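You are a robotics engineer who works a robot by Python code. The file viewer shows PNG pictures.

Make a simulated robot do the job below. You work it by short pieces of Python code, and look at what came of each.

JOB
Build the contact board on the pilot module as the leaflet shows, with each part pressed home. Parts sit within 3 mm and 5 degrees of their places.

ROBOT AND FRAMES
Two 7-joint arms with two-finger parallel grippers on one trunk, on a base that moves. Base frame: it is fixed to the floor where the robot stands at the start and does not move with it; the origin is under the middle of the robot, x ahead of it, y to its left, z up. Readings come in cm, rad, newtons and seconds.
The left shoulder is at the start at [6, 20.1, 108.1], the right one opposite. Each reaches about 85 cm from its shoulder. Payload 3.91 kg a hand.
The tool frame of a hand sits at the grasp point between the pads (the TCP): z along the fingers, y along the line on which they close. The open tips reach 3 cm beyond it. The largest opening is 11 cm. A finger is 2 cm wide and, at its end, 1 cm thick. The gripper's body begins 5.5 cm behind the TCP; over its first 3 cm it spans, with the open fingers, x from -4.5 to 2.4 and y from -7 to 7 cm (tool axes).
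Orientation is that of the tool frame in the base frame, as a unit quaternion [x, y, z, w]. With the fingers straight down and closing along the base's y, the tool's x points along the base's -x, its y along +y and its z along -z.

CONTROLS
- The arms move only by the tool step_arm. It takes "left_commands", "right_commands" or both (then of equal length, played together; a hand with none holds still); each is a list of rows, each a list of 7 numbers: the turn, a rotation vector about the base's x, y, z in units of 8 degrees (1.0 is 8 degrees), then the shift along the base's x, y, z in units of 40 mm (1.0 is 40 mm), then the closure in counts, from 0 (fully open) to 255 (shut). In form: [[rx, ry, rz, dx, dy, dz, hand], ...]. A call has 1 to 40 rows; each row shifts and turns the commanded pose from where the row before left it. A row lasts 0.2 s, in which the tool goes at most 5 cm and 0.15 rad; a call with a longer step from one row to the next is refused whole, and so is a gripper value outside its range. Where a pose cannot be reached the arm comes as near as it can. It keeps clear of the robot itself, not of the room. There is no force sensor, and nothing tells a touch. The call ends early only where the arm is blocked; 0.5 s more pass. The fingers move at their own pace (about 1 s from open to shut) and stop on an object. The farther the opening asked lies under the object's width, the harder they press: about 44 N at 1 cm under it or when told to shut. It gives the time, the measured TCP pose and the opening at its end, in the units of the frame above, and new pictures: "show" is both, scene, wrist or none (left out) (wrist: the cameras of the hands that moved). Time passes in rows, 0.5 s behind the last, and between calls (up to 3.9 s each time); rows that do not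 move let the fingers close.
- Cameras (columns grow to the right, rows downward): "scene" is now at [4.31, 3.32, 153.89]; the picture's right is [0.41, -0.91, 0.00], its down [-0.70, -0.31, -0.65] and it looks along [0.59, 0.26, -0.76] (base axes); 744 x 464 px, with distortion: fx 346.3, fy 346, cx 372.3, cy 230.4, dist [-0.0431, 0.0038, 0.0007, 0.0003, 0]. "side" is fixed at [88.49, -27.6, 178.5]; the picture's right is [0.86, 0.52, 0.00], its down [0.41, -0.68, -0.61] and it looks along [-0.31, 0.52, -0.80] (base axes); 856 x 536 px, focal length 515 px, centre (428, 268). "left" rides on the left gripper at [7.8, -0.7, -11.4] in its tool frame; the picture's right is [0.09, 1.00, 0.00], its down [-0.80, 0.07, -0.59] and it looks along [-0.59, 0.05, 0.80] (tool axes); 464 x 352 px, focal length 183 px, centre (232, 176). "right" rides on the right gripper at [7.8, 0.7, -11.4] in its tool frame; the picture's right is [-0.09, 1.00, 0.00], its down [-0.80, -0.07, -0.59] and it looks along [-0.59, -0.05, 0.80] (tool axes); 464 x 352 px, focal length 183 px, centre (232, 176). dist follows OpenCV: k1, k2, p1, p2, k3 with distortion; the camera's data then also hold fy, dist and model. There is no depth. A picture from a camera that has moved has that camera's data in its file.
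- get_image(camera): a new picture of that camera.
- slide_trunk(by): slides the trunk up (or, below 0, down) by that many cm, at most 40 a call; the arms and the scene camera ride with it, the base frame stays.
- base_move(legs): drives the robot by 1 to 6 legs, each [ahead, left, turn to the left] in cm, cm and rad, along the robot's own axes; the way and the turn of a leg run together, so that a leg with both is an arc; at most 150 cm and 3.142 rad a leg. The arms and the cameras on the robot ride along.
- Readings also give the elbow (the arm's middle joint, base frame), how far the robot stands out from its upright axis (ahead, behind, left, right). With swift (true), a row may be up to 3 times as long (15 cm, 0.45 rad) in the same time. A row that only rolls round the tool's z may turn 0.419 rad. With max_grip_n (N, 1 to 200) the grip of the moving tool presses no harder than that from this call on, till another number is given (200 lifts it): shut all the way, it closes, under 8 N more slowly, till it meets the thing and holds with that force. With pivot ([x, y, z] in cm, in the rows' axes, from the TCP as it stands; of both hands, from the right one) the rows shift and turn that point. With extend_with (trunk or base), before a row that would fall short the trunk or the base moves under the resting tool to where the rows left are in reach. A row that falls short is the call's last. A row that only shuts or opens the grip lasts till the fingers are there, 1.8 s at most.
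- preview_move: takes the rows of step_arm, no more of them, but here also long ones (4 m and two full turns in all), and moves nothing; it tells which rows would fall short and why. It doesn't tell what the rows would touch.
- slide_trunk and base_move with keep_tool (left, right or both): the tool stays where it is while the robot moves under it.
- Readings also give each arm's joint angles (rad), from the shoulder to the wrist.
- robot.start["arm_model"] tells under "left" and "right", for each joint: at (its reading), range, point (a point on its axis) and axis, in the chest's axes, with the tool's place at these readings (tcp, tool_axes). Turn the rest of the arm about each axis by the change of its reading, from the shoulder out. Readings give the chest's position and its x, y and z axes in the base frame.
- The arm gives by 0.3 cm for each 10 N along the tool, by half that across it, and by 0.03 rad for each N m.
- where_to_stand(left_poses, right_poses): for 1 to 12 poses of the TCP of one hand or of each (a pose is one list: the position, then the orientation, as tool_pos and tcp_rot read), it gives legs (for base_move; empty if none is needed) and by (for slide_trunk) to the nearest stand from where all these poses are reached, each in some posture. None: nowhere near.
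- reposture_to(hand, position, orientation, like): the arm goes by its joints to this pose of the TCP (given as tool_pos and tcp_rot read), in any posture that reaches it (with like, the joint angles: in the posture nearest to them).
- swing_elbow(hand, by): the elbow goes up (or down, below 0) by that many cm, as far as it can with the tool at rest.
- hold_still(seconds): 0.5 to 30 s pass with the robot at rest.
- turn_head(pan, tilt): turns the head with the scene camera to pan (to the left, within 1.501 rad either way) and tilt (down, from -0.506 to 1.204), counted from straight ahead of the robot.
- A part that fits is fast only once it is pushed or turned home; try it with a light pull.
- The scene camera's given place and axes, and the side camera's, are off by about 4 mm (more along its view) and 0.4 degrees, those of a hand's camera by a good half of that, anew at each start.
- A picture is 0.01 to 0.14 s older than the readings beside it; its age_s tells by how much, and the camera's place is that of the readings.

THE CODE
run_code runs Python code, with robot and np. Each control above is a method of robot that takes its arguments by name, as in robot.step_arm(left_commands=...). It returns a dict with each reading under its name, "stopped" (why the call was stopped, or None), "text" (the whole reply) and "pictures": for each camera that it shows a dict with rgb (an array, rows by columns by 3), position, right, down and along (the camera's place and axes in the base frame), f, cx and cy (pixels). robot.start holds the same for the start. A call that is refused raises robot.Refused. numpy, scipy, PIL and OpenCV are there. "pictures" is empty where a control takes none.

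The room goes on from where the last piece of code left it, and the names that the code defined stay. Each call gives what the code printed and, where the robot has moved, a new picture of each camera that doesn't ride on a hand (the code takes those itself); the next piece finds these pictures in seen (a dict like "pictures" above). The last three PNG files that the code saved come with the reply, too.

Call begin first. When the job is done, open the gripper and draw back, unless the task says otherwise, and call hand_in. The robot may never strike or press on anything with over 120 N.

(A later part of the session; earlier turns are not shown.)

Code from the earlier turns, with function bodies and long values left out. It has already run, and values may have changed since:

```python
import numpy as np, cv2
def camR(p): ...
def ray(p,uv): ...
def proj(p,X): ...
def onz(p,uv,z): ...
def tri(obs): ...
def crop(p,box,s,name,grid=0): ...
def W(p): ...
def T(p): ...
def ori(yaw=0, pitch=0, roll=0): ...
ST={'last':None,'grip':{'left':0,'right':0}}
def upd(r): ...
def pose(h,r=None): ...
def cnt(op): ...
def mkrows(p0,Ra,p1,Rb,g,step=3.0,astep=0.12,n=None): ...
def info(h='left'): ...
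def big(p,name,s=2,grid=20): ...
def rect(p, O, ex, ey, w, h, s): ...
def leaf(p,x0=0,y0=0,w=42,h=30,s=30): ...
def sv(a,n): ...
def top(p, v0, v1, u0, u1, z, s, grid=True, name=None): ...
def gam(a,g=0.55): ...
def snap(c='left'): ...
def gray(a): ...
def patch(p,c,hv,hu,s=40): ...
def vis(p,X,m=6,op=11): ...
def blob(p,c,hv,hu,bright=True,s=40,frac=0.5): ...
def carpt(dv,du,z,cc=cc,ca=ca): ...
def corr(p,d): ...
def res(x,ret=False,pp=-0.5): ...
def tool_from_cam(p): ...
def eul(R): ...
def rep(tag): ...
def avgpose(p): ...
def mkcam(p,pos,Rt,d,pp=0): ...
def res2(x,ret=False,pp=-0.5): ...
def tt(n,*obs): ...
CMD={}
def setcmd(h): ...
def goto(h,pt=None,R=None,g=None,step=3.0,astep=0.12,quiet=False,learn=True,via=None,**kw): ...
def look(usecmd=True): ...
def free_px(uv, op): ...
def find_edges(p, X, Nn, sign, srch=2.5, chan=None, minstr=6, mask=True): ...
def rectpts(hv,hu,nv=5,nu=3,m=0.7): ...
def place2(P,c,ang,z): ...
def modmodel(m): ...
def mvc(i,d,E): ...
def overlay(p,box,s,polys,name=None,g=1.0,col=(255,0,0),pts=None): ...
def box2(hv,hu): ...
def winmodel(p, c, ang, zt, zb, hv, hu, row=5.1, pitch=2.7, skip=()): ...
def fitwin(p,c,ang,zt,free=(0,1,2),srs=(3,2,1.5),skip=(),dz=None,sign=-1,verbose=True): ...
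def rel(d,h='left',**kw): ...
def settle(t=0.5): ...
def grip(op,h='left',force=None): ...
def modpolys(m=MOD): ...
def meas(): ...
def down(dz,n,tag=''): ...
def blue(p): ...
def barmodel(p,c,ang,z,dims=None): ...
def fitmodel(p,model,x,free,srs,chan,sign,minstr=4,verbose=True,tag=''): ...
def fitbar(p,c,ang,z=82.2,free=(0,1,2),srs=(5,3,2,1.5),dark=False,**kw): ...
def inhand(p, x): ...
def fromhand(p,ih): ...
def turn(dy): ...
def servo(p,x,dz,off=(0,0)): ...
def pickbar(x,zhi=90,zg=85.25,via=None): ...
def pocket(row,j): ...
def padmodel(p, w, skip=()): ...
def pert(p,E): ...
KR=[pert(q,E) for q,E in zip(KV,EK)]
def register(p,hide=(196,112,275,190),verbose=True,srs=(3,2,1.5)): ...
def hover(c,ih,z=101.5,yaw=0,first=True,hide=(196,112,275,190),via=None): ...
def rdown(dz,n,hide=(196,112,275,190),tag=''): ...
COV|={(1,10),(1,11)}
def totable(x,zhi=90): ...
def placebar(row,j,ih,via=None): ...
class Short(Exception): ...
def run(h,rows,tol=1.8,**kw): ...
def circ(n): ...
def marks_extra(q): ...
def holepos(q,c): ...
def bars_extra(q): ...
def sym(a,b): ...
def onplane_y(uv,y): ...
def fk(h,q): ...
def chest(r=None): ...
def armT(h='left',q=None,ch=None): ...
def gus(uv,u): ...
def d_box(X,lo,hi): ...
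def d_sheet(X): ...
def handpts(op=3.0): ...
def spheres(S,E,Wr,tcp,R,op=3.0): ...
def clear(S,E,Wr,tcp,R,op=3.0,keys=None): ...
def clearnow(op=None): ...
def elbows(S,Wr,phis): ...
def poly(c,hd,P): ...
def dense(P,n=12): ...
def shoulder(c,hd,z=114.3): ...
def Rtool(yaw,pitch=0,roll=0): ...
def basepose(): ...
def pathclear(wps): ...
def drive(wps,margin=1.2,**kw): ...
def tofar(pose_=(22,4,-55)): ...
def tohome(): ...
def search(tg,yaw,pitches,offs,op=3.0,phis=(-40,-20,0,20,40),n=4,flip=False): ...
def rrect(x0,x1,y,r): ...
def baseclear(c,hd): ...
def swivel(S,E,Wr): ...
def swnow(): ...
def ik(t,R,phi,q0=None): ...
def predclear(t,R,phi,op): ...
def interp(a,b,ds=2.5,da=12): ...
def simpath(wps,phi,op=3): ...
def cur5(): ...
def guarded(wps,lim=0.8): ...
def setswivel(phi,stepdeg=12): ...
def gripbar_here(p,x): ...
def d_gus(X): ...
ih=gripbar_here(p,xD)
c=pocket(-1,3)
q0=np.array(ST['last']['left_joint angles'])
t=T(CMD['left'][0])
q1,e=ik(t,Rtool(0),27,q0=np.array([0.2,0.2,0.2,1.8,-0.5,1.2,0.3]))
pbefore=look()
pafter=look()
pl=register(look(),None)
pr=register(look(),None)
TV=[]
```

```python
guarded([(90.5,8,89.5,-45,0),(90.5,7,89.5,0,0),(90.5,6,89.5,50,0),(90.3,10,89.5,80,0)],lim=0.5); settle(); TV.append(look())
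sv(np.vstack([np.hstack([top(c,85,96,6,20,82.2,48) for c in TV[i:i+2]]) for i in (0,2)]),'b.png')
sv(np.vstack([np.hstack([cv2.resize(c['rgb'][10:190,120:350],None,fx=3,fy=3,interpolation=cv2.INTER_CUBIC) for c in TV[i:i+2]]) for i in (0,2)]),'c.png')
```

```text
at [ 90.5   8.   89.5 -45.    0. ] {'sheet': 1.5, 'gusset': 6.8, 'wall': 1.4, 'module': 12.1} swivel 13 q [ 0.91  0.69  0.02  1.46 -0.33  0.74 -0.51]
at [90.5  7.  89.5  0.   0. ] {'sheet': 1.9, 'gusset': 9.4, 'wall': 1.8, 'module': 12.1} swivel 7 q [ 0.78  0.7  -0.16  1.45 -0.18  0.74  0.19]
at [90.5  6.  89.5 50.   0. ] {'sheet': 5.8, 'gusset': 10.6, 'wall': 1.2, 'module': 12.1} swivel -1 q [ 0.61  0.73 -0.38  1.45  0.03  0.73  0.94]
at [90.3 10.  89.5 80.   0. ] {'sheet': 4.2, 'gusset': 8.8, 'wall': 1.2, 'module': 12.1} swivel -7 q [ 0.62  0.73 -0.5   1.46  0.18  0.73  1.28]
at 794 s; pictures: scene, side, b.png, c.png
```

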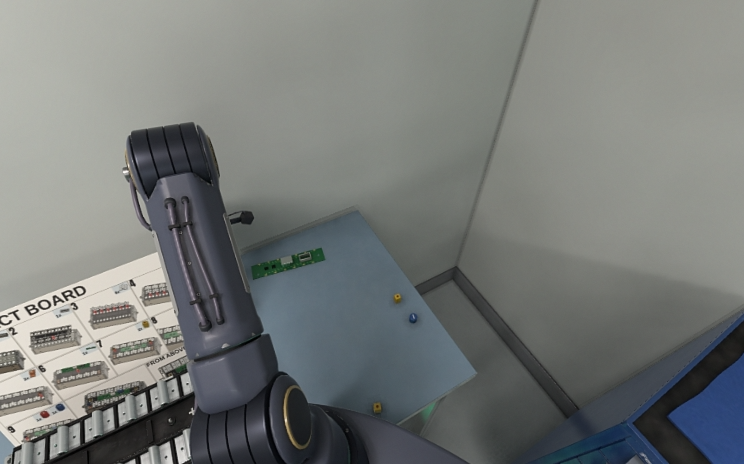

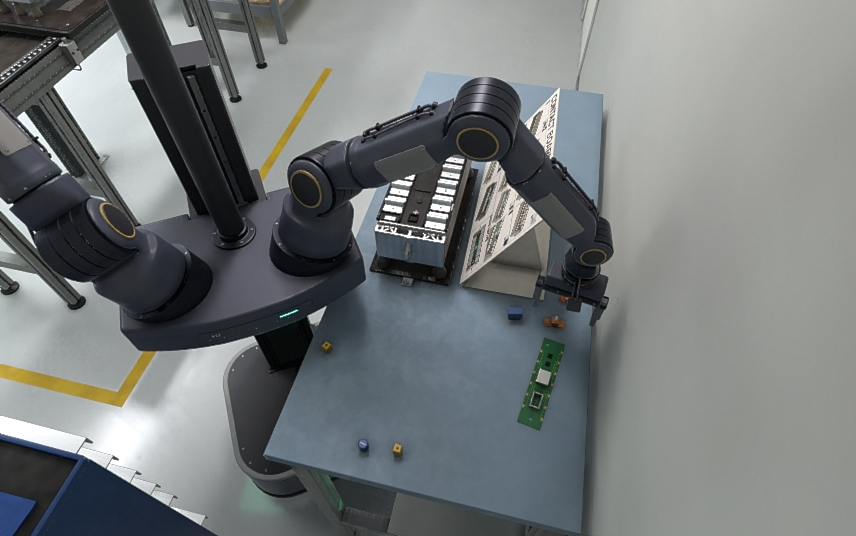

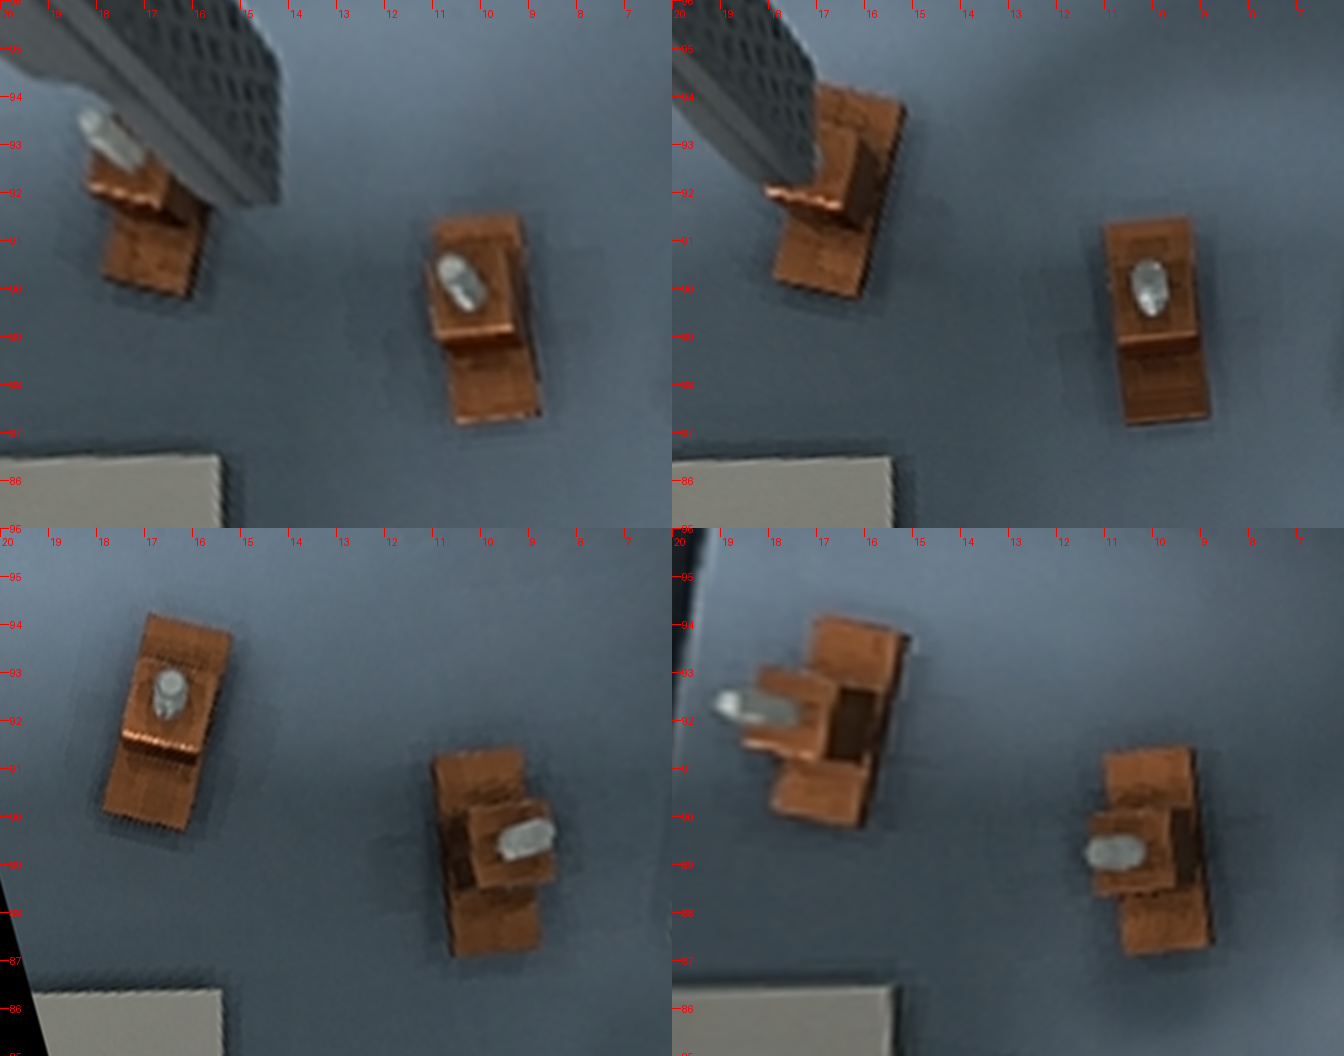

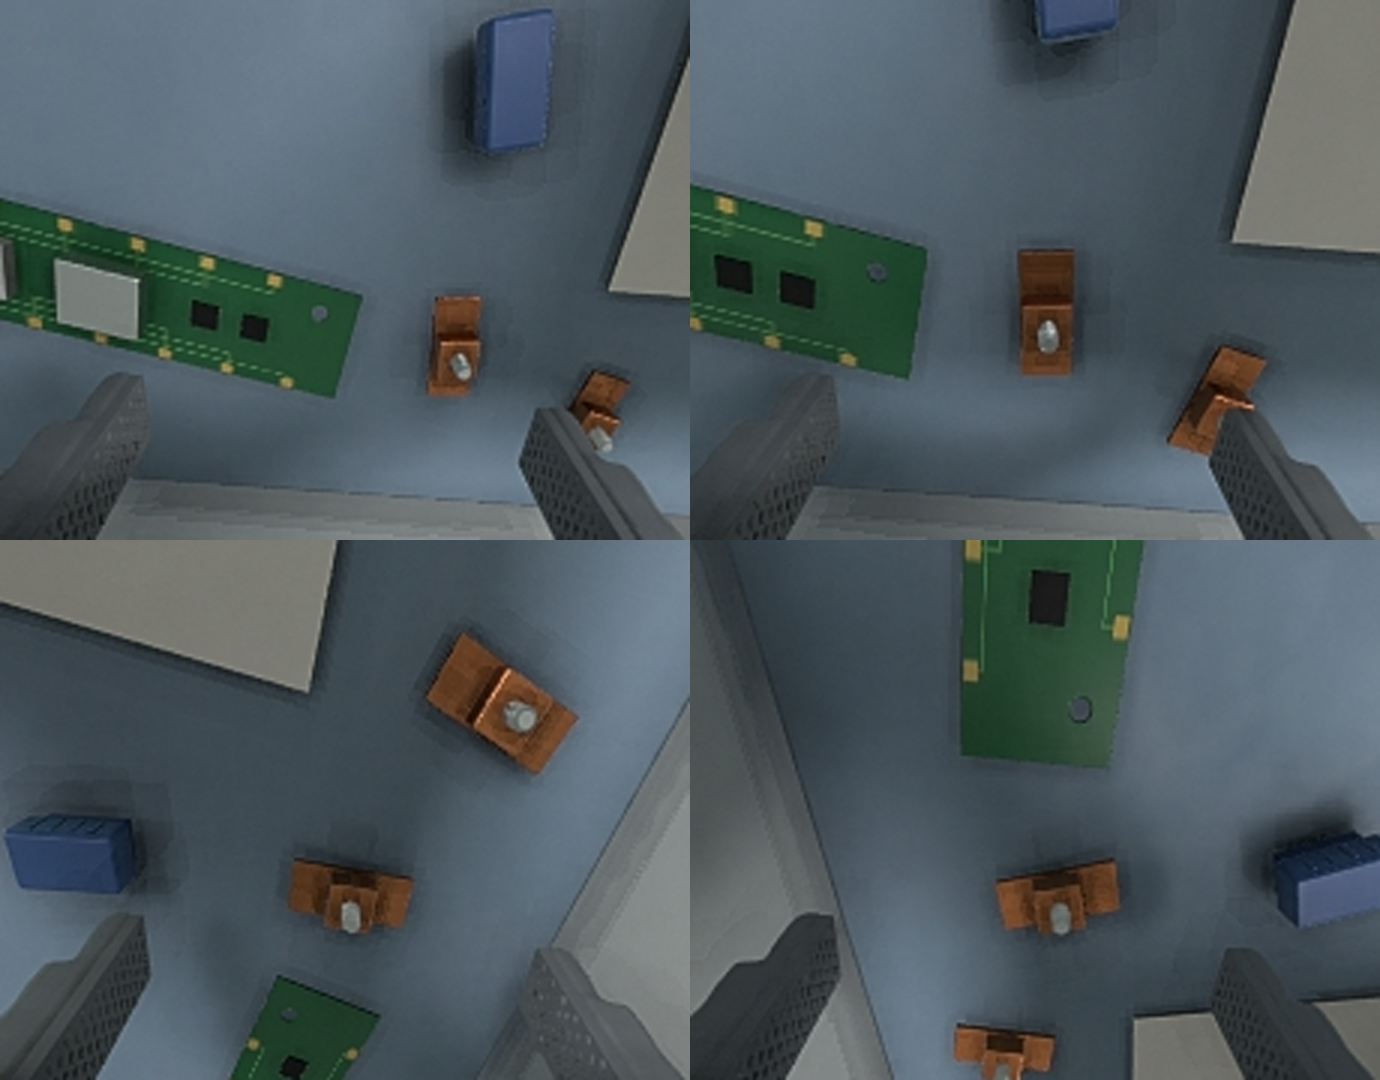

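```python
TERM=[2.1,0.89]
def termmodel(p,c,ang,z,dims=None):
    ha,hb=dims or TERM; P=[];Nn=[]
    for s_ in(-1,1):
        for t in np.linspace(-0.92,0.92,16): P.append([t*ha,s_*hb]); Nn.append([0,s_])
        for t in np.linspace(-0.75,0.75,7): P.append([s_*ha,t*hb]); Nn.append([s_,0])
    P=np.array(P); Nn=np.array(Nn,float)
    X=place2(P,c,ang,z); Nw=place2(Nn,[0,0],ang,0)
    dc=T(p['position'])-X; dc/=dc[:,2:3]
    ca,sa=np.cos(ang),np.sin(ang); da=dc[:,0]*ca+dc[:,1]*sa; db=-dc[:,0]*sa+dc[:,1]*ca
    ok=np.ones(len(P),bool)
    for h in np.linspace(0,1.35,8): ok&=~((np.abs(P[:,0]+da*h)<1.0)&(np.abs(P[:,1]+db*h)<0.95))
    for h in np.linspace(1.35,2.5,5): ok&=np.hypot(P[:,0]+da*h,P[:,1]+db*h)>0.5
    X[:,2]-=0.15*((dc*Nw).sum(1)>0)
    return X,Nw,ok
def fitterm(p,c,ang,z=82.2,free=(0,1,2),srs=(4,3,2,1.5),chan=None,sign=1,**kw):
    return fitmodel(p,lambda x:termmodel(p,x[:2],x[2],x[3]),[c[0],c[1],ang,z],free,srs,blue(p) if chan is None else chan,sign,**kw)
for p in TV:
    x1=fitmodel(p,lambda x:termmodel(p,x[:2],x[2],x[3],list(x[4:6])),[89.33,9.87,np.radians(6),82.2,2.1,0.89],(0,1,2,4,5),(3,2,1.5),blue(p),1)
for p in TV[2:]:
    x2=fitmodel(p,lambda x:termmodel(p,x[:2],x[2],x[3],list(x[4:6])),[91.98,16.5,np.radians(-13),82.2,2.1,0.89],(0,1,2,4,5),(3,2,1.5),blue(p),1)
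for ph in (0,-15,-30):
    print(ph,predclear(np.array([89.33,9.87,85.65]),Rtool(6),ph,3.2),predclear(np.array([91.98,16.5,85.65]),Rtool(-13),ph,3.2))
# end stop height from two registered views
crop(gam(pr['rgb'],0.8),(170,0,280,110),8,'a.png',10)
print(T(pr['position']),T(KR[6]['position']))
sv(np.hstack([top(q,47,58,15,20,96.6,60) for q in (pr,KR[4],KR[5],KR[6],KR[0])]),'b.png')
```

```text
fit [89.41  9.87] ang 5.75 z 82.20 [2.08  0.884] n 28 rms 0.20
 fit [89.35  9.91] ang 6.03 z 82.20 [2.055 0.872] n 26 rms 0.37
 fit [89.24  9.86] ang 5.83 z 82.20 [2.101 0.914] n 29 rms 0.13
 fit [89.28  9.89] ang 5.88 z 82.20 [2.13 0.93] n 30 rms 0.13
 fit [91.92 16.51] ang -13.62 z 82.20 [2.12  0.927] n 26 rms 0.17
 fit [91.93 16.54] ang -13.89 z 82.20 [2.14  0.925] n 30 rms 0.22
0 {'sheet': 1.9980247541445388, 'gusset': 8.410072831281463, 'wall': 4.430197769197437, 'module': 12.05791032033246} {'sheet': 1.2297092803077225, 'gusset': 3.840617039296529, 'wall': 1.2205990150095716, 'module': 12.05791032033246}
-15 {'sheet': 2.8555406996106694, 'gusset': 8.410072831281463, 'wall': 4.430197769197437, 'module': 12.05791032033246} {'sheet': 1.1936255664657835, 'gusset': 3.840617039296529, 'wall': 1.2205990150095716, 'module': 12.05791032033246}
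-30 {'sheet': 3.380602063171306, 'gusset': 8.410072831281463, 'wall': 4.430197769197437, 'module': 12.05791032033246} {'sheet': 1.1246642367559394, 'gusset': 3.840617039296529, 'wall': 1.2205990150095716, 'module': 12.05791032033246}
[ 50.033  19.06  113.861] [ 50.335  33.164 114.364]
at 794 s; pictures: a.png, b.png
```

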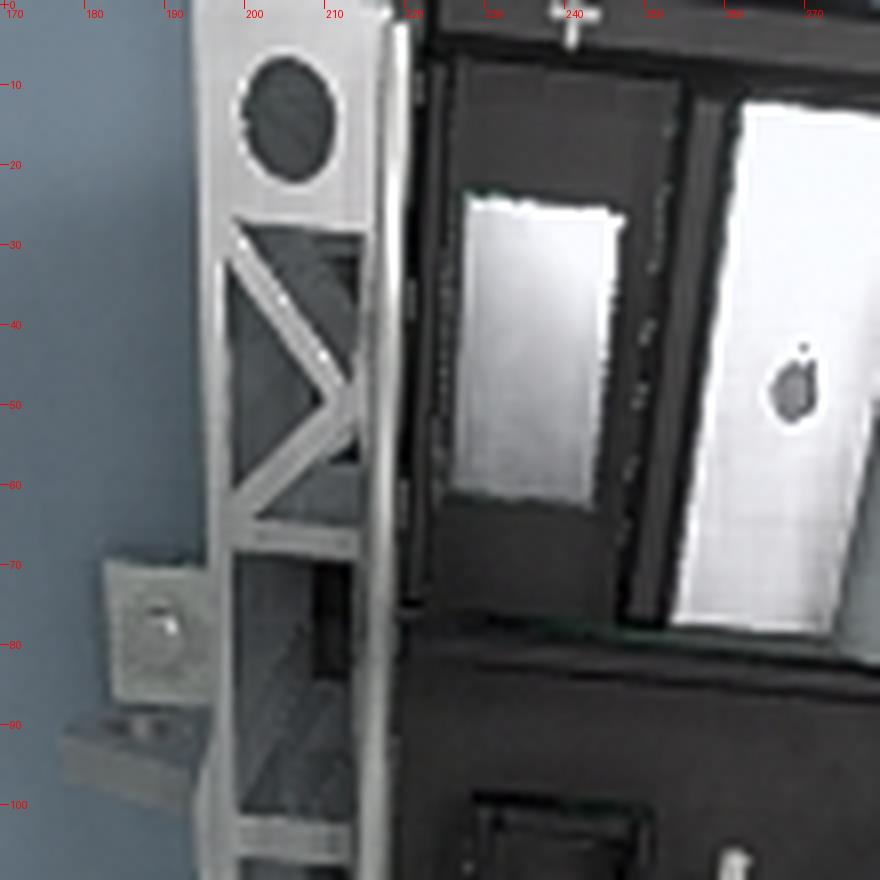

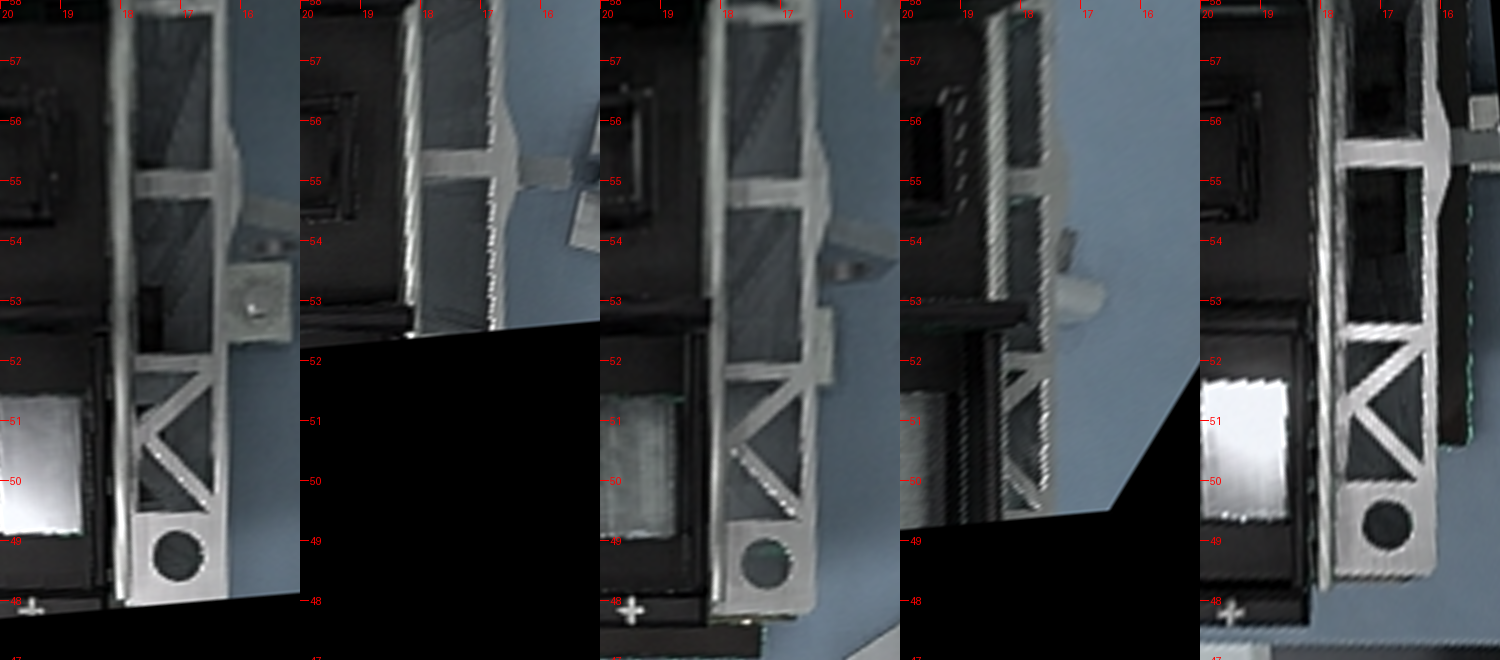

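```python
TERM=[2.11,0.915]
def pickterm(x,zg=85.65):
    settle(); p=look(); x=fitterm(p,x[:2],x[2],tag='hi'); assert p['lastn']>10 and p['lastrms']<0.6
    t=T(p['tool'][0]); d=x[:2]-t[:2]; c=cur5()
    guarded([(c[0]+d[0],c[1]+d[1],c[2]-(t[2]-87.0),np.degrees(x[2]),0)]); settle()
    p=look(); x=fitterm(p,x[:2],x[2],srs=(3,2,1.5),tag='lo'); assert p['lastn']>10 and p['lastrms']<0.6
    t=T(p['tool'][0]); d=x[:2]-t[:2]; c=cur5(); print(d)
    guarded([(c[0]+d[0],c[1]+d[1],zg,np.degrees(x[2]),0)]); settle()
    p0=look(); x=fitterm(p0,x[:2],x[2],srs=(3,2,1.5),tag='pre'); print(inhand(p0,x)); assert abs(inhand(p0,x)[1])<0.4
    r=grip(0,force=30); assert 1.1<r['left_opening']<1.9
    p1=look(); x[2]=np.radians(eul(p1['tool'][1])[0]); x=fitterm(p1,x[:2],x[2],free=(0,1),srs=(3,2,1.5),tag='held'); ih=inhand(p1,x); print('in hand',ih)
    c=cur5(); guarded([c+[0,0,2.2,0,0]]); settle()
    p2=look(); x=fromhand(p2,ih); x=fitterm(p2,x[:2],x[2],z=x[3],free=(0,1),srs=(3,2,1.5),tag='lifted'); ih2=inhand(p2,x); print('in hand',ih2)
    sv(np.hstack([overlay(q,(200,105,270,185),6,[],None,pts=q['lastpts']) for q in (p0,p1,p2)]),'a.png')
    assert p2['lastn']>8 and p2['lastrms']<0.6
    return ih2
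grip(3.2)
guarded([(89.5,8,89.5,40,0),(89.33,9.88,89.0,5.9,0)])
ih=pickterm(np.array([89.33,9.88,np.radians(5.9),82.2]))
```

```text
opening 3.21
at [89.5  8.  89.5 40.   0. ] {'sheet': 4.2, 'gusset': 9.0, 'wall': 2.1, 'module': 12.1} swivel 1 q [ 0.69  0.69 -0.31  1.5  -0.03  0.69  0.77]
at [89.3  9.9 89.   5.9  0. ] {'sheet': 3.0, 'gusset': 8.9, 'wall': 2.8, 'module': 12.1} swivel 6 q [ 0.82  0.68 -0.17  1.51 -0.16  0.69  0.24]
hi fit [89.37  9.93] ang 6.18 z 82.20 [] n 24 rms 0.46
at [89.4  9.9 87.   6.2  0. ] {'sheet': 2.3, 'gusset': 8.6, 'wall': 4.4, 'module': 12.1} swivel 5 q [ 0.83  0.72 -0.17  1.49 -0.16  0.65  0.24]
lo fit [89.34  9.92] ang 5.83 z 82.20 [] n 24 rms 0.49
[0.023 0.018]
at [89.4  9.9 85.6  5.8  0. ] {'sheet': 1.9, 'gusset': 8.6, 'wall': 4.3, 'module': 12.1} swivel 5 q [ 0.84  0.76 -0.17  1.48 -0.16  0.63  0.23]
pre fit [89.3   9.91] ang 6.44 z 82.20 [] n 22 rms 0.46
[-0.081  0.051  3.446  0.764]
opening 1.49
held fit [89.45  9.9 ] ang 5.68 z 82.20 [] n 14 rms 0.60
in hand [ 0.091 -0.005  3.413  0.   ]
at [89.4  9.9 87.9  5.8 -0. ] {'sheet': 2.4, 'gusset': 8.6, 'wall': 4.6, 'module': 12.1} swivel 5 q [ 0.83  0.7  -0.17  1.51 -0.15  0.66  0.22]
lifted fit [89.44  9.94] ang 5.66 z 84.39 [] n 14 rms 0.58
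in hand [ 0.111 -0.015  3.413  0.   ]
at 811 s; pictures: scene, side, a.png
```

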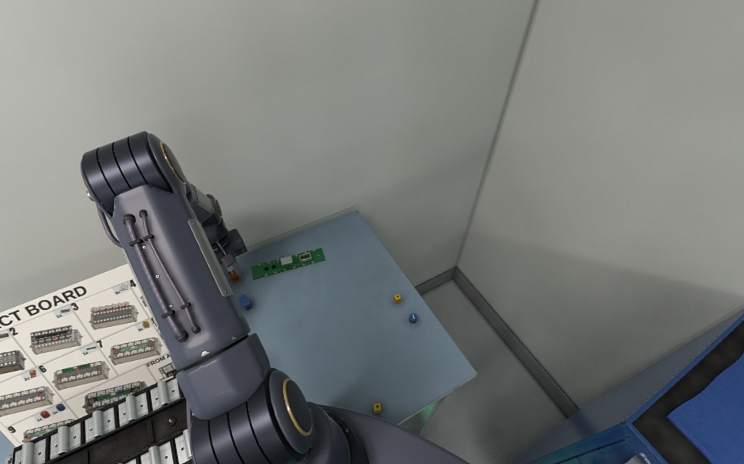

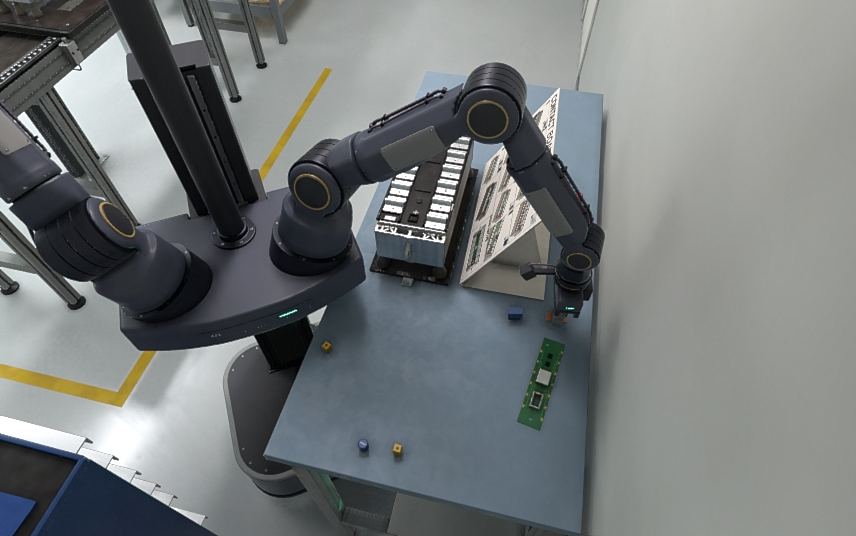

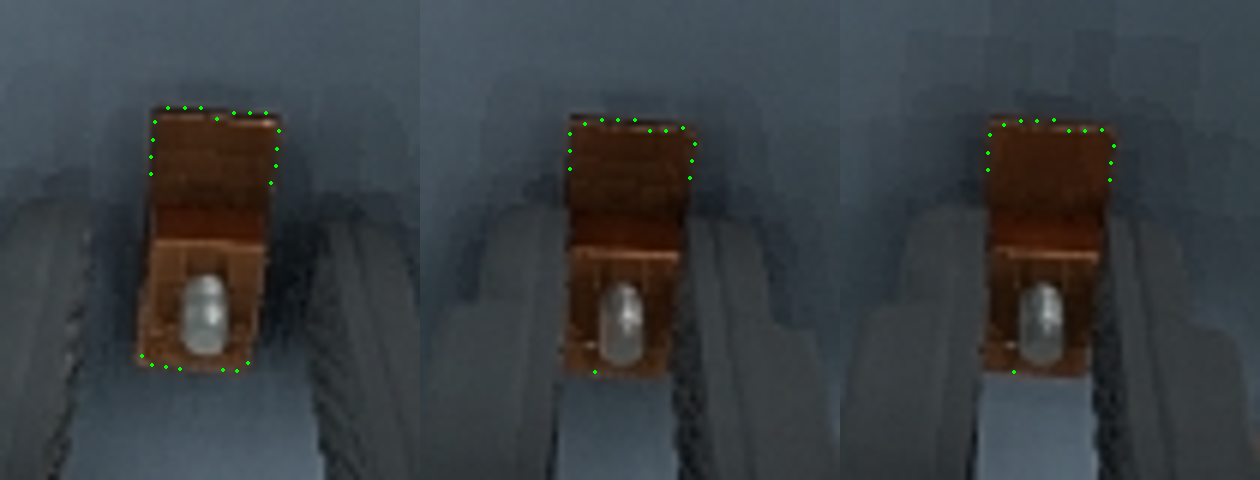

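```python
ih=np.array([0.04,0,3.42,0])
guarded([(88,3,93,0,0)]); goto('left',[78,-6,104],ori(-40,0),quiet=True)
tohome(); assert 1.1<ST['last']['left_opening']<1.9
c=np.array([50.26,49.02]); HT=(208,108,262,190)
p,d,e=hover(c,ih,z=102,hide=HT,via=[([c[0],c[1],105],ori(0,0))])
goto('left',T(CMD['left'][0])+[d[0],d[1],100.9-T(p['tool'][0])[2]],turn(-e[0]),step=0.6,quiet=True); settle()
p,d,e=hover(c,ih,first=False,hide=HT)
overlay(p,(90,60,340,200),5.5,[place2(box2(*TERM),c,0,96.21)],'a.png',g=0.7,pts=p['lastpts'])
```

```text
at [88  3 93  0  0] {'sheet': 4.0, 'gusset': 10.2, 'wall': 4.9, 'module': 12.1} swivel 8 q [ 0.64  0.61 -0.18  1.55 -0.21  0.75  0.32]
path clearance {'module': 4.6, 'legs': 9.3, 'stretch': 12.1, 'col': 12.9, 'cab': 10.0}
base [14.9  8.1] 1.2 {'module': 15.1, 'legs': 11.5, 'stretch': 24.5, 'col': 32.1, 'cab': 21.2} trunk 114.27
left at [ 50.22  49.2  102.05] err [-0.    0.18  0.05] ypr [ 0.1 -0.3  0.1] op 1.49 q [ 0.42  0.26 -0.08  1.92 -0.39  0.83 -0.26] elb [ 28.  43. 144.]
register [-0.07  0.14 -0.13] [ 0.03  0.01 -0.02] n 57 rms 0.34 sd [0.04 0.02 0.06] tool [ 50.14  49.27 101.89]
hover corr [ 0.1  -0.26] [ 0.14 -0.3   0.06]
register [-0.12  0.07 -0.07] [-0.    0.    0.02] n 48 rms 0.33 sd [0.04 0.02 0.06] tool [ 50.23  48.92 100.94]
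hover corr [0.  0.1] [ 0.09 -0.26  0.04]
at 828 s; pictures: scene, side, a.png
```

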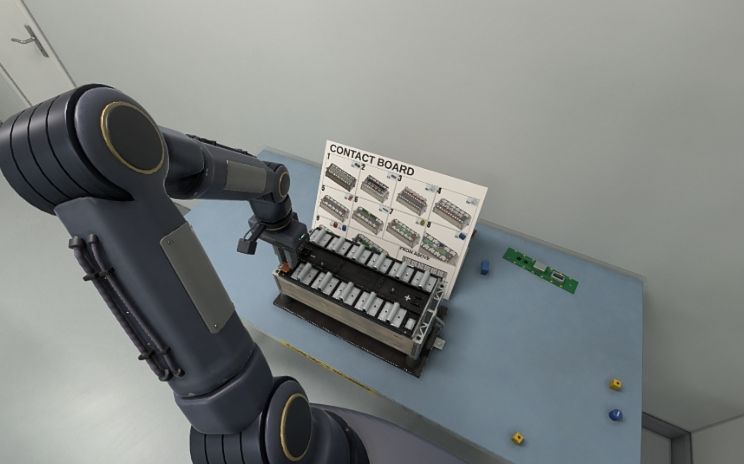

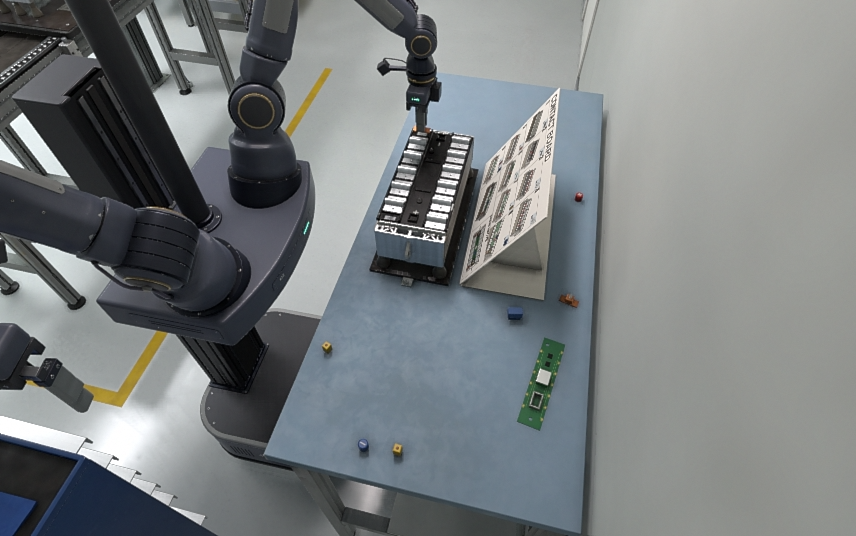

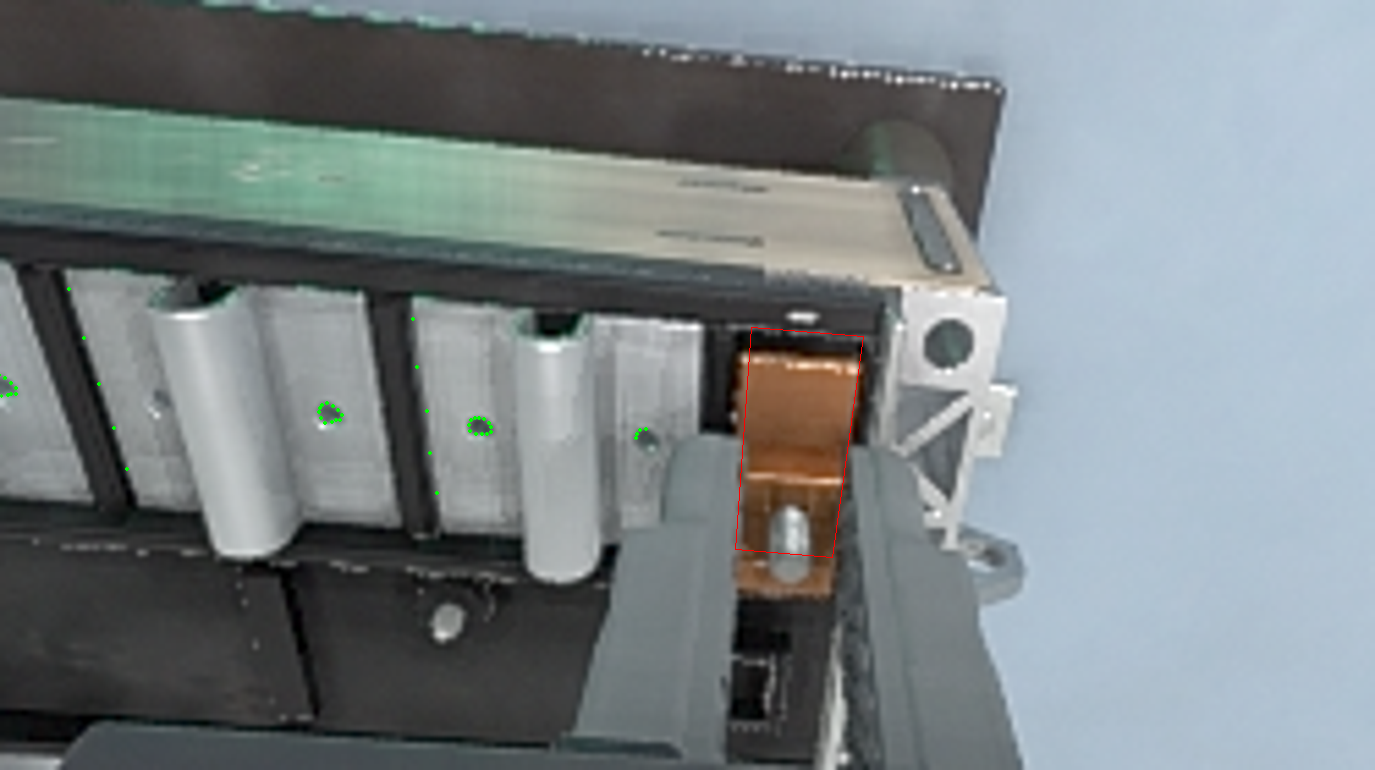

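```python
import inspect
goto('left',T(CMD['left'][0])+[d[0],d[1],0],turn(-e[0]*0.5),step=0.6,quiet=True,learn=False); settle()
p,d,e=hover(c,ih,first=False,hide=HT)
zs=96.21+ih[2]; z0=T(p['tool'][0])[2]; print(z0,zs)
o=rdown(z0-zs-0.55,1,hide=HT)+rdown(0.3,2,hide=HT)
sv(np.hstack([overlay(q,(180,85,290,195),4,[place2(box2(*TERM),c,0,96.21)],None,g=0.8) for q in o]),'a.png')
```

```text
register [-0.06  0.06 -0.15] [0.01 0.   0.01] n 50 rms 0.38 sd [0.04 0.02 0.06] tool [ 50.23  49.03 100.85]
hover corr [-0.01  0.01] [-0.23 -0.11 -0.3 ]
100.85270737149398 99.63
 cmd z 100.34 tool [ 50.16  49.02 100.35] dz 0.01 ypr [-0.38 -0.05 -0.42] op 1.49 n 44 rms 0.38
 cmd z 100.04 tool [ 50.17  49.03 100.05] dz 0.01 ypr [-0.41 -0.09 -0.31] op 1.49 n 44 rms 0.38
 cmd z 99.74 tool [50.15 49.   99.66] dz -0.08 ypr [-0.36  0.06 -0.32] op 1.49 n 43 rms 0.33
at 832 s; pictures: scene, side, a.png
```

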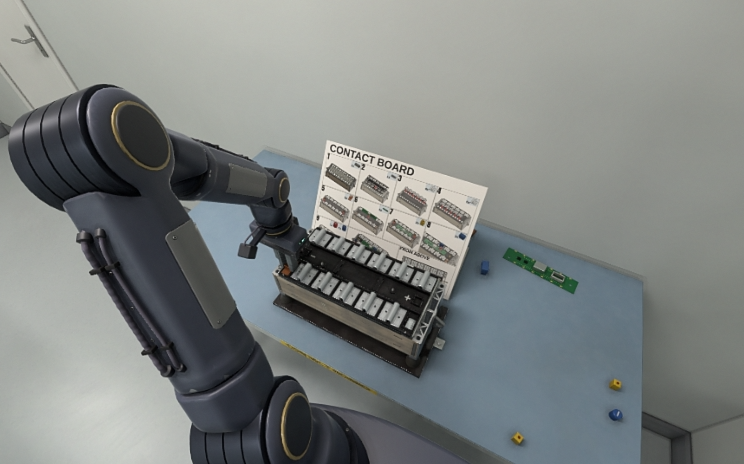

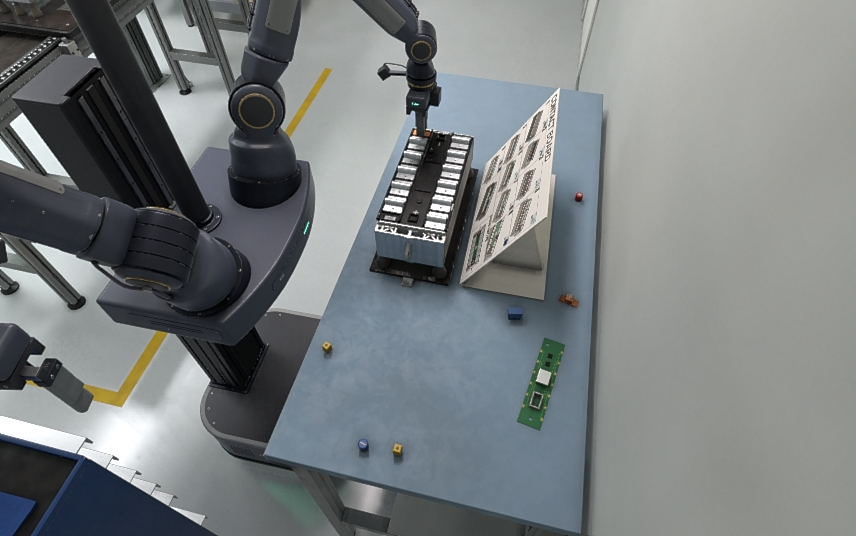

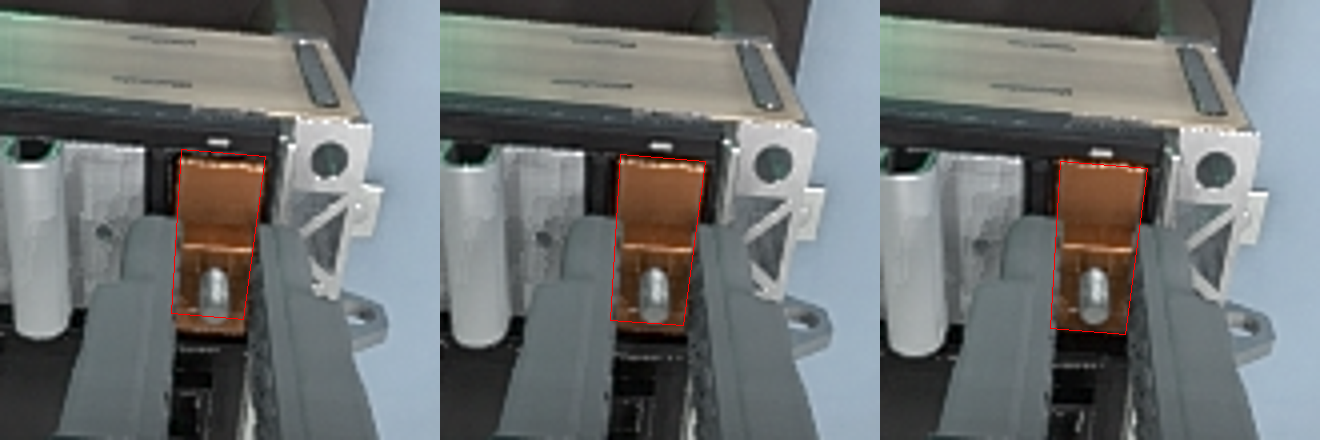

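```python
o=rdown(0.35,3,hide=HT); t=T(o[-1]['tool'][0]); print('seat err %.2f'%(t[2]-zs))
sv(np.hstack([overlay(q,(180,85,290,195),4,[place2(box2(*TERM),c,0,96.21)],None,g=0.8) for q in o]),'a.png')
```

```text
cmd z 99.39 tool [50.2  48.94 99.66] dz 0.27 ypr [-0.4   0.15 -0.23] op 1.49 n 43 rms 0.31
 cmd z 99.04 tool [50.2  48.95 99.68] dz 0.63 ypr [-0.39  0.14 -0.19] op 1.49 n 43 rms 0.32
 cmd z 98.69 tool [50.22 48.94 99.65] dz 0.95 ypr [-0.44  0.19 -0.21] op 1.49 n 42 rms 0.30
seat err 0.02
at 834 s; pictures: scene, side, a.png
```

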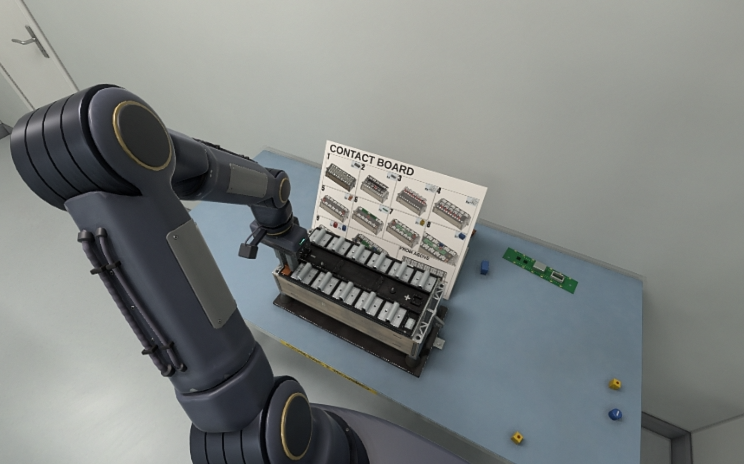

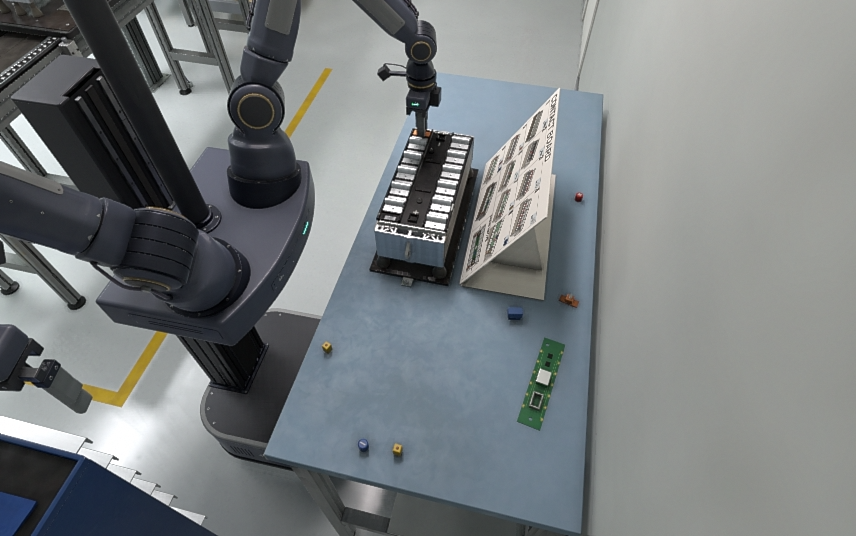

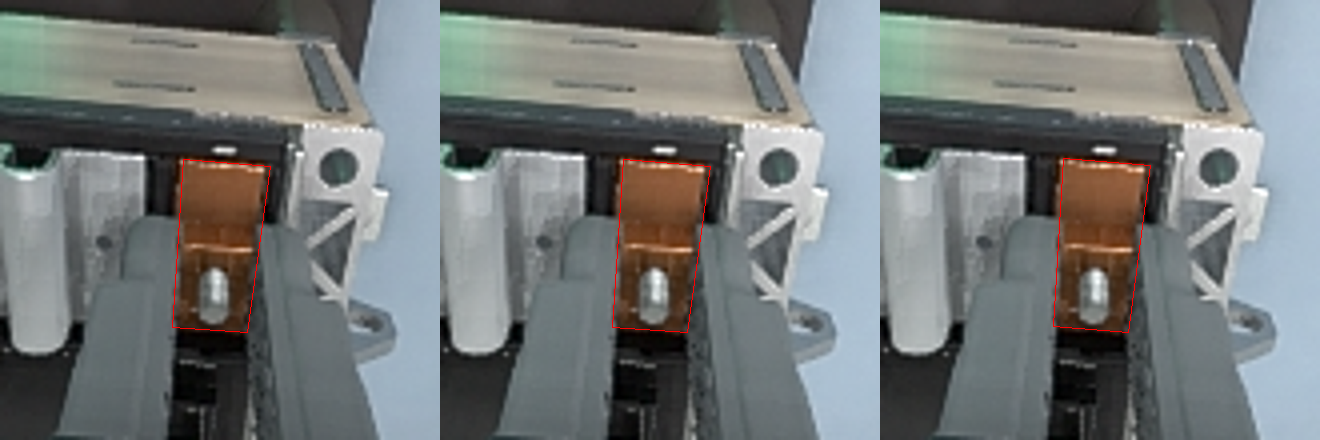

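```python
rel([0,0,0.93],learn=False,quiet=True,step=0.4)
grip(2.4)
rel([0,0,3.0],step=0.8,learn=False,quiet=True); grip(6)
COV.add((-1,11))
p=register(look(),None)
x=fitterm(p,c,0,z=96.21,srs=(2,1.5)); print('offset',x[:2]-c)
T1=x.copy(); pT1=p
overlay(p,(130,60,340,260),4,[place2(box2(*TERM),c,0,96.21)],'b.png',g=0.8,pts=p['lastpts'])
```

```text
opening 2.39
opening 5.99
register [-0.13  0.08 -0.01] [ 0.02 -0.   -0.02] n 72 rms 0.33 sd [0.03 0.02 0.04] tool [ 50.18  49.02 102.66]
 fit [50.19 49.05] ang -0.73 z 96.21 [] n 20 rms 0.33
offset [-0.069  0.031]
at 839 s; pictures: scene, side, b.png
```

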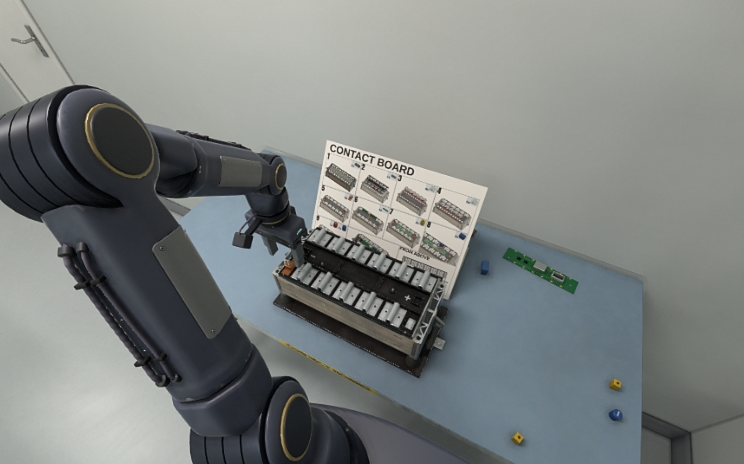

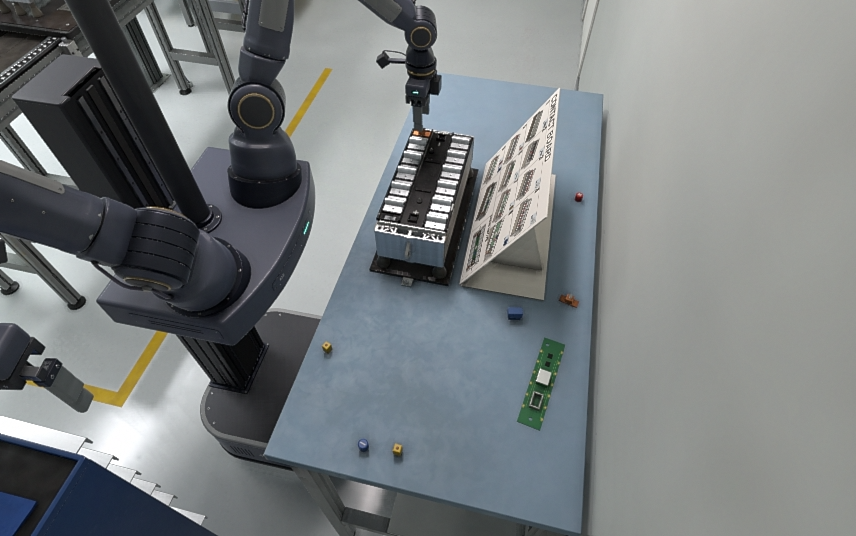

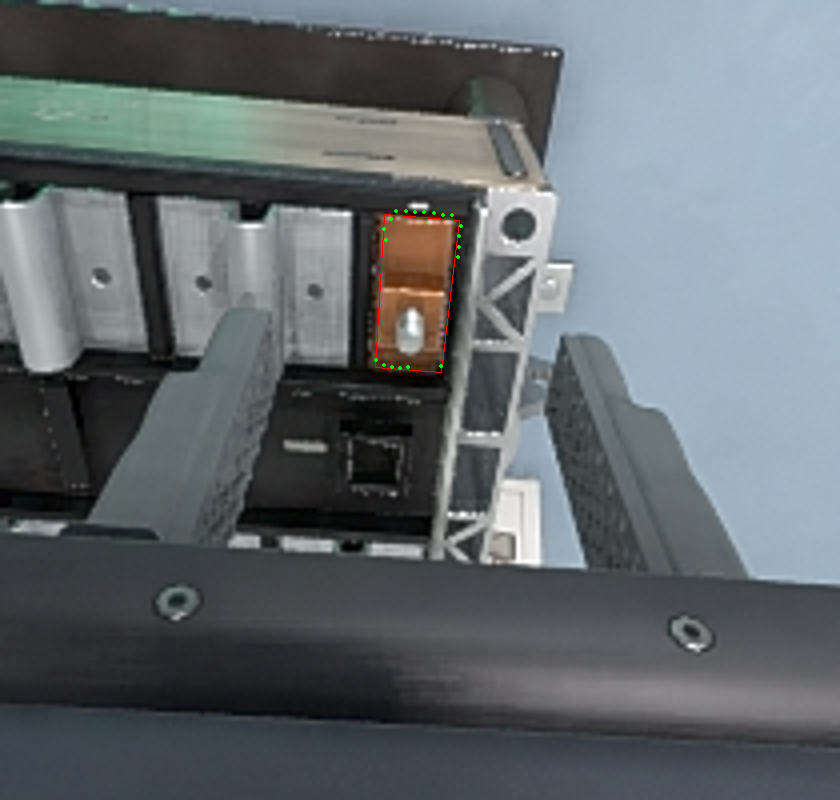

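```python
tofar((22,4,-55))
print(cur5(),swnow(),np.round(ST['last']['left_joint angles'],2))
```

```text
path clearance {'module': 4.4, 'legs': 9.4, 'stretch': 12.0, 'col': 12.8, 'cab': 10.2}
base [22.   3.8] -55.0 {'module': 4.4, 'legs': 9.2, 'stretch': 11.9, 'col': 12.7, 'cab': 10.0} trunk 114.15
[ 59.212 -16.034 106.097 -56.522   0.128] 23.329908566081627 [-0.05  0.27  0.13  2.05 -0.47  0.94  0.45]
at 846 s; pictures: scene, side
```

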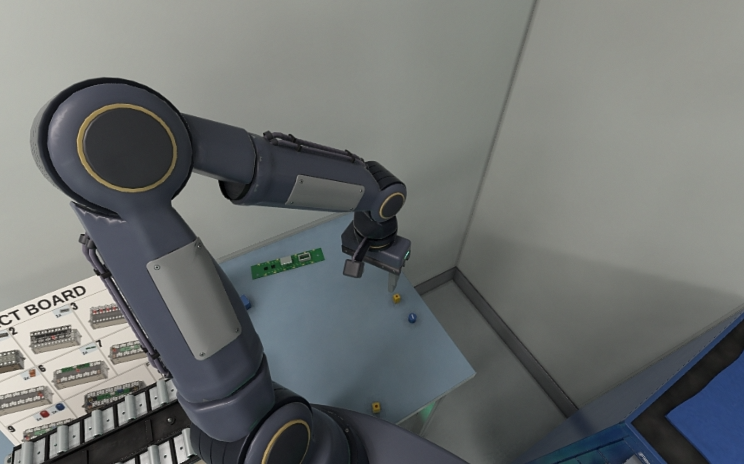

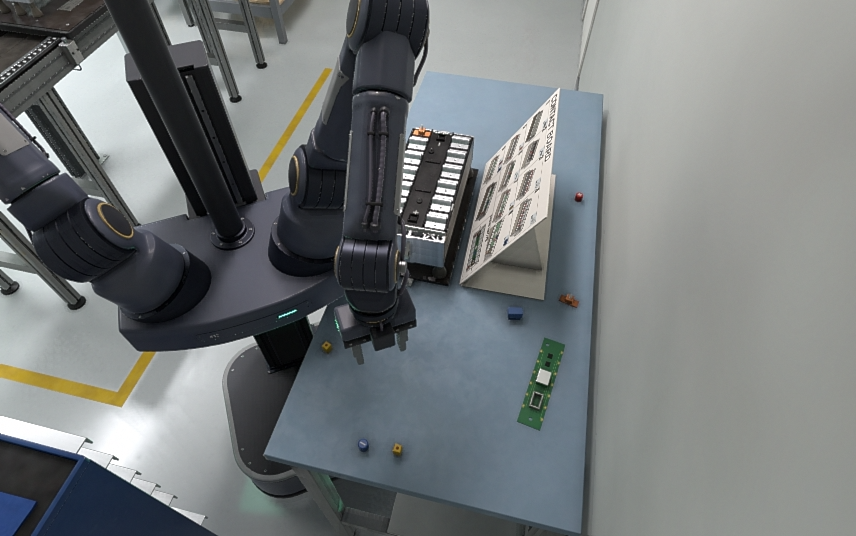

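```python
drive([(22,1,-58),(26.7,0.2,-58)],margin=1.5)
print(cur5(),swnow())
for phi in (-30,-15,0,15):
    print('phi',phi)
    simpath([np.array(w,float) for w in [(80,-5,100,-14,0),(91.5,0,94,-14,0),(91.9,10,91,-14,0),(91.9,16.5,90,-13.7,0),(91.93,16.52,85.65,-13.7,0)]],phi,op=3.2)
```

```text
path clearance {'module': 2.6, 'legs': 3.7, 'stretch': 7.6, 'col': 7.4, 'cab': 7.0}
base [26.7  0.2] -58.0 {'module': 2.6, 'legs': 3.7, 'stretch': 7.6, 'col': 7.4, 'cab': 7.1} trunk 114.2
[ 62.886 -21.461 106.22  -59.501   0.069] 23.328206583927358
phi -30
[ 91.5   0.   94.  -14.    0. ] {'sheet': 11.0, 'gusset': 19.6, 'wall': 1.6, 'module': 13.4}
[ 91.9  10.   91.  -14.    0. ] {'sheet': 2.2, 'gusset': 10.3, 'wall': 1.2, 'module': 13.4}
[ 91.9  16.5  90.  -13.7   0. ] {'sheet': 1.1, 'gusset': 4.5, 'wall': 1.2, 'module': 13.4}
[ 91.93  16.52  85.65 -13.7    0.  ] {'sheet': 2.1, 'gusset': 3.7, 'wall': 1.2, 'module': 13.4}
phi -15
[ 91.5   0.   94.  -14.    0. ] {'sheet': 11.0, 'gusset': 19.6, 'wall': 1.6, 'module': 13.4}
[ 91.9  10.   91.  -14.    0. ] {'sheet': 2.2, 'gusset': 10.3, 'wall': 1.2, 'module': 13.4}
[ 91.9  16.5  90.  -13.7   0. ] {'sheet': 1.1, 'gusset': 4.5, 'wall': 1.2, 'module': 13.4}
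[ 91.93  16.52  85.65 -13.7    0.  ] {'sheet': 2.1, 'gusset': 3.7, 'wall': 1.2, 'module': 13.4}
phi 0
[ 91.5   0.   94.  -14.    0. ] {'sheet': 11.0, 'gusset': 19.6, 'wall': 1.6, 'module': 13.4}
[ 91.9  10.   91.  -14.    0. ] {'sheet': 2.2, 'gusset': 10.3, 'wall': 1.2, 'module': 13.4}
[ 91.9  16.5  90.  -13.7   0. ] {'sheet': 1.1, 'gusset': 4.5, 'wall': 1.2, 'module': 13.4}
[ 91.93  16.52  85.65 -13.7    0.  ] {'sheet': 2.1, 'gusset': 3.7, 'wall': 1.2, 'module': 13.4}
phi 15
[ 91.5   0.   94.  -14.    0. ] {'sheet': 11.0, 'gusset': 16.9, 'wall': 1.6, 'module': 13.4}
[ 91.9  10.   91.  -14.    0. ] {'sheet': 2.2, 'gusset': 10.2, 'wall': 1.2, 'module': 13.4}
[ 91.9  16.5  90.  -13.7   0. ] {'sheet': 1.1, 'gusset': 4.5, 'wall': 1.2, 'module': 13.4}
[ 91.93  16.52  85.65 -13.7    0.  ] {'sheet': 1.8, 'gusset': 3.7, 'wall': 1.2, 'module': 13.4}
at 849 s; pictures: scene, side
```

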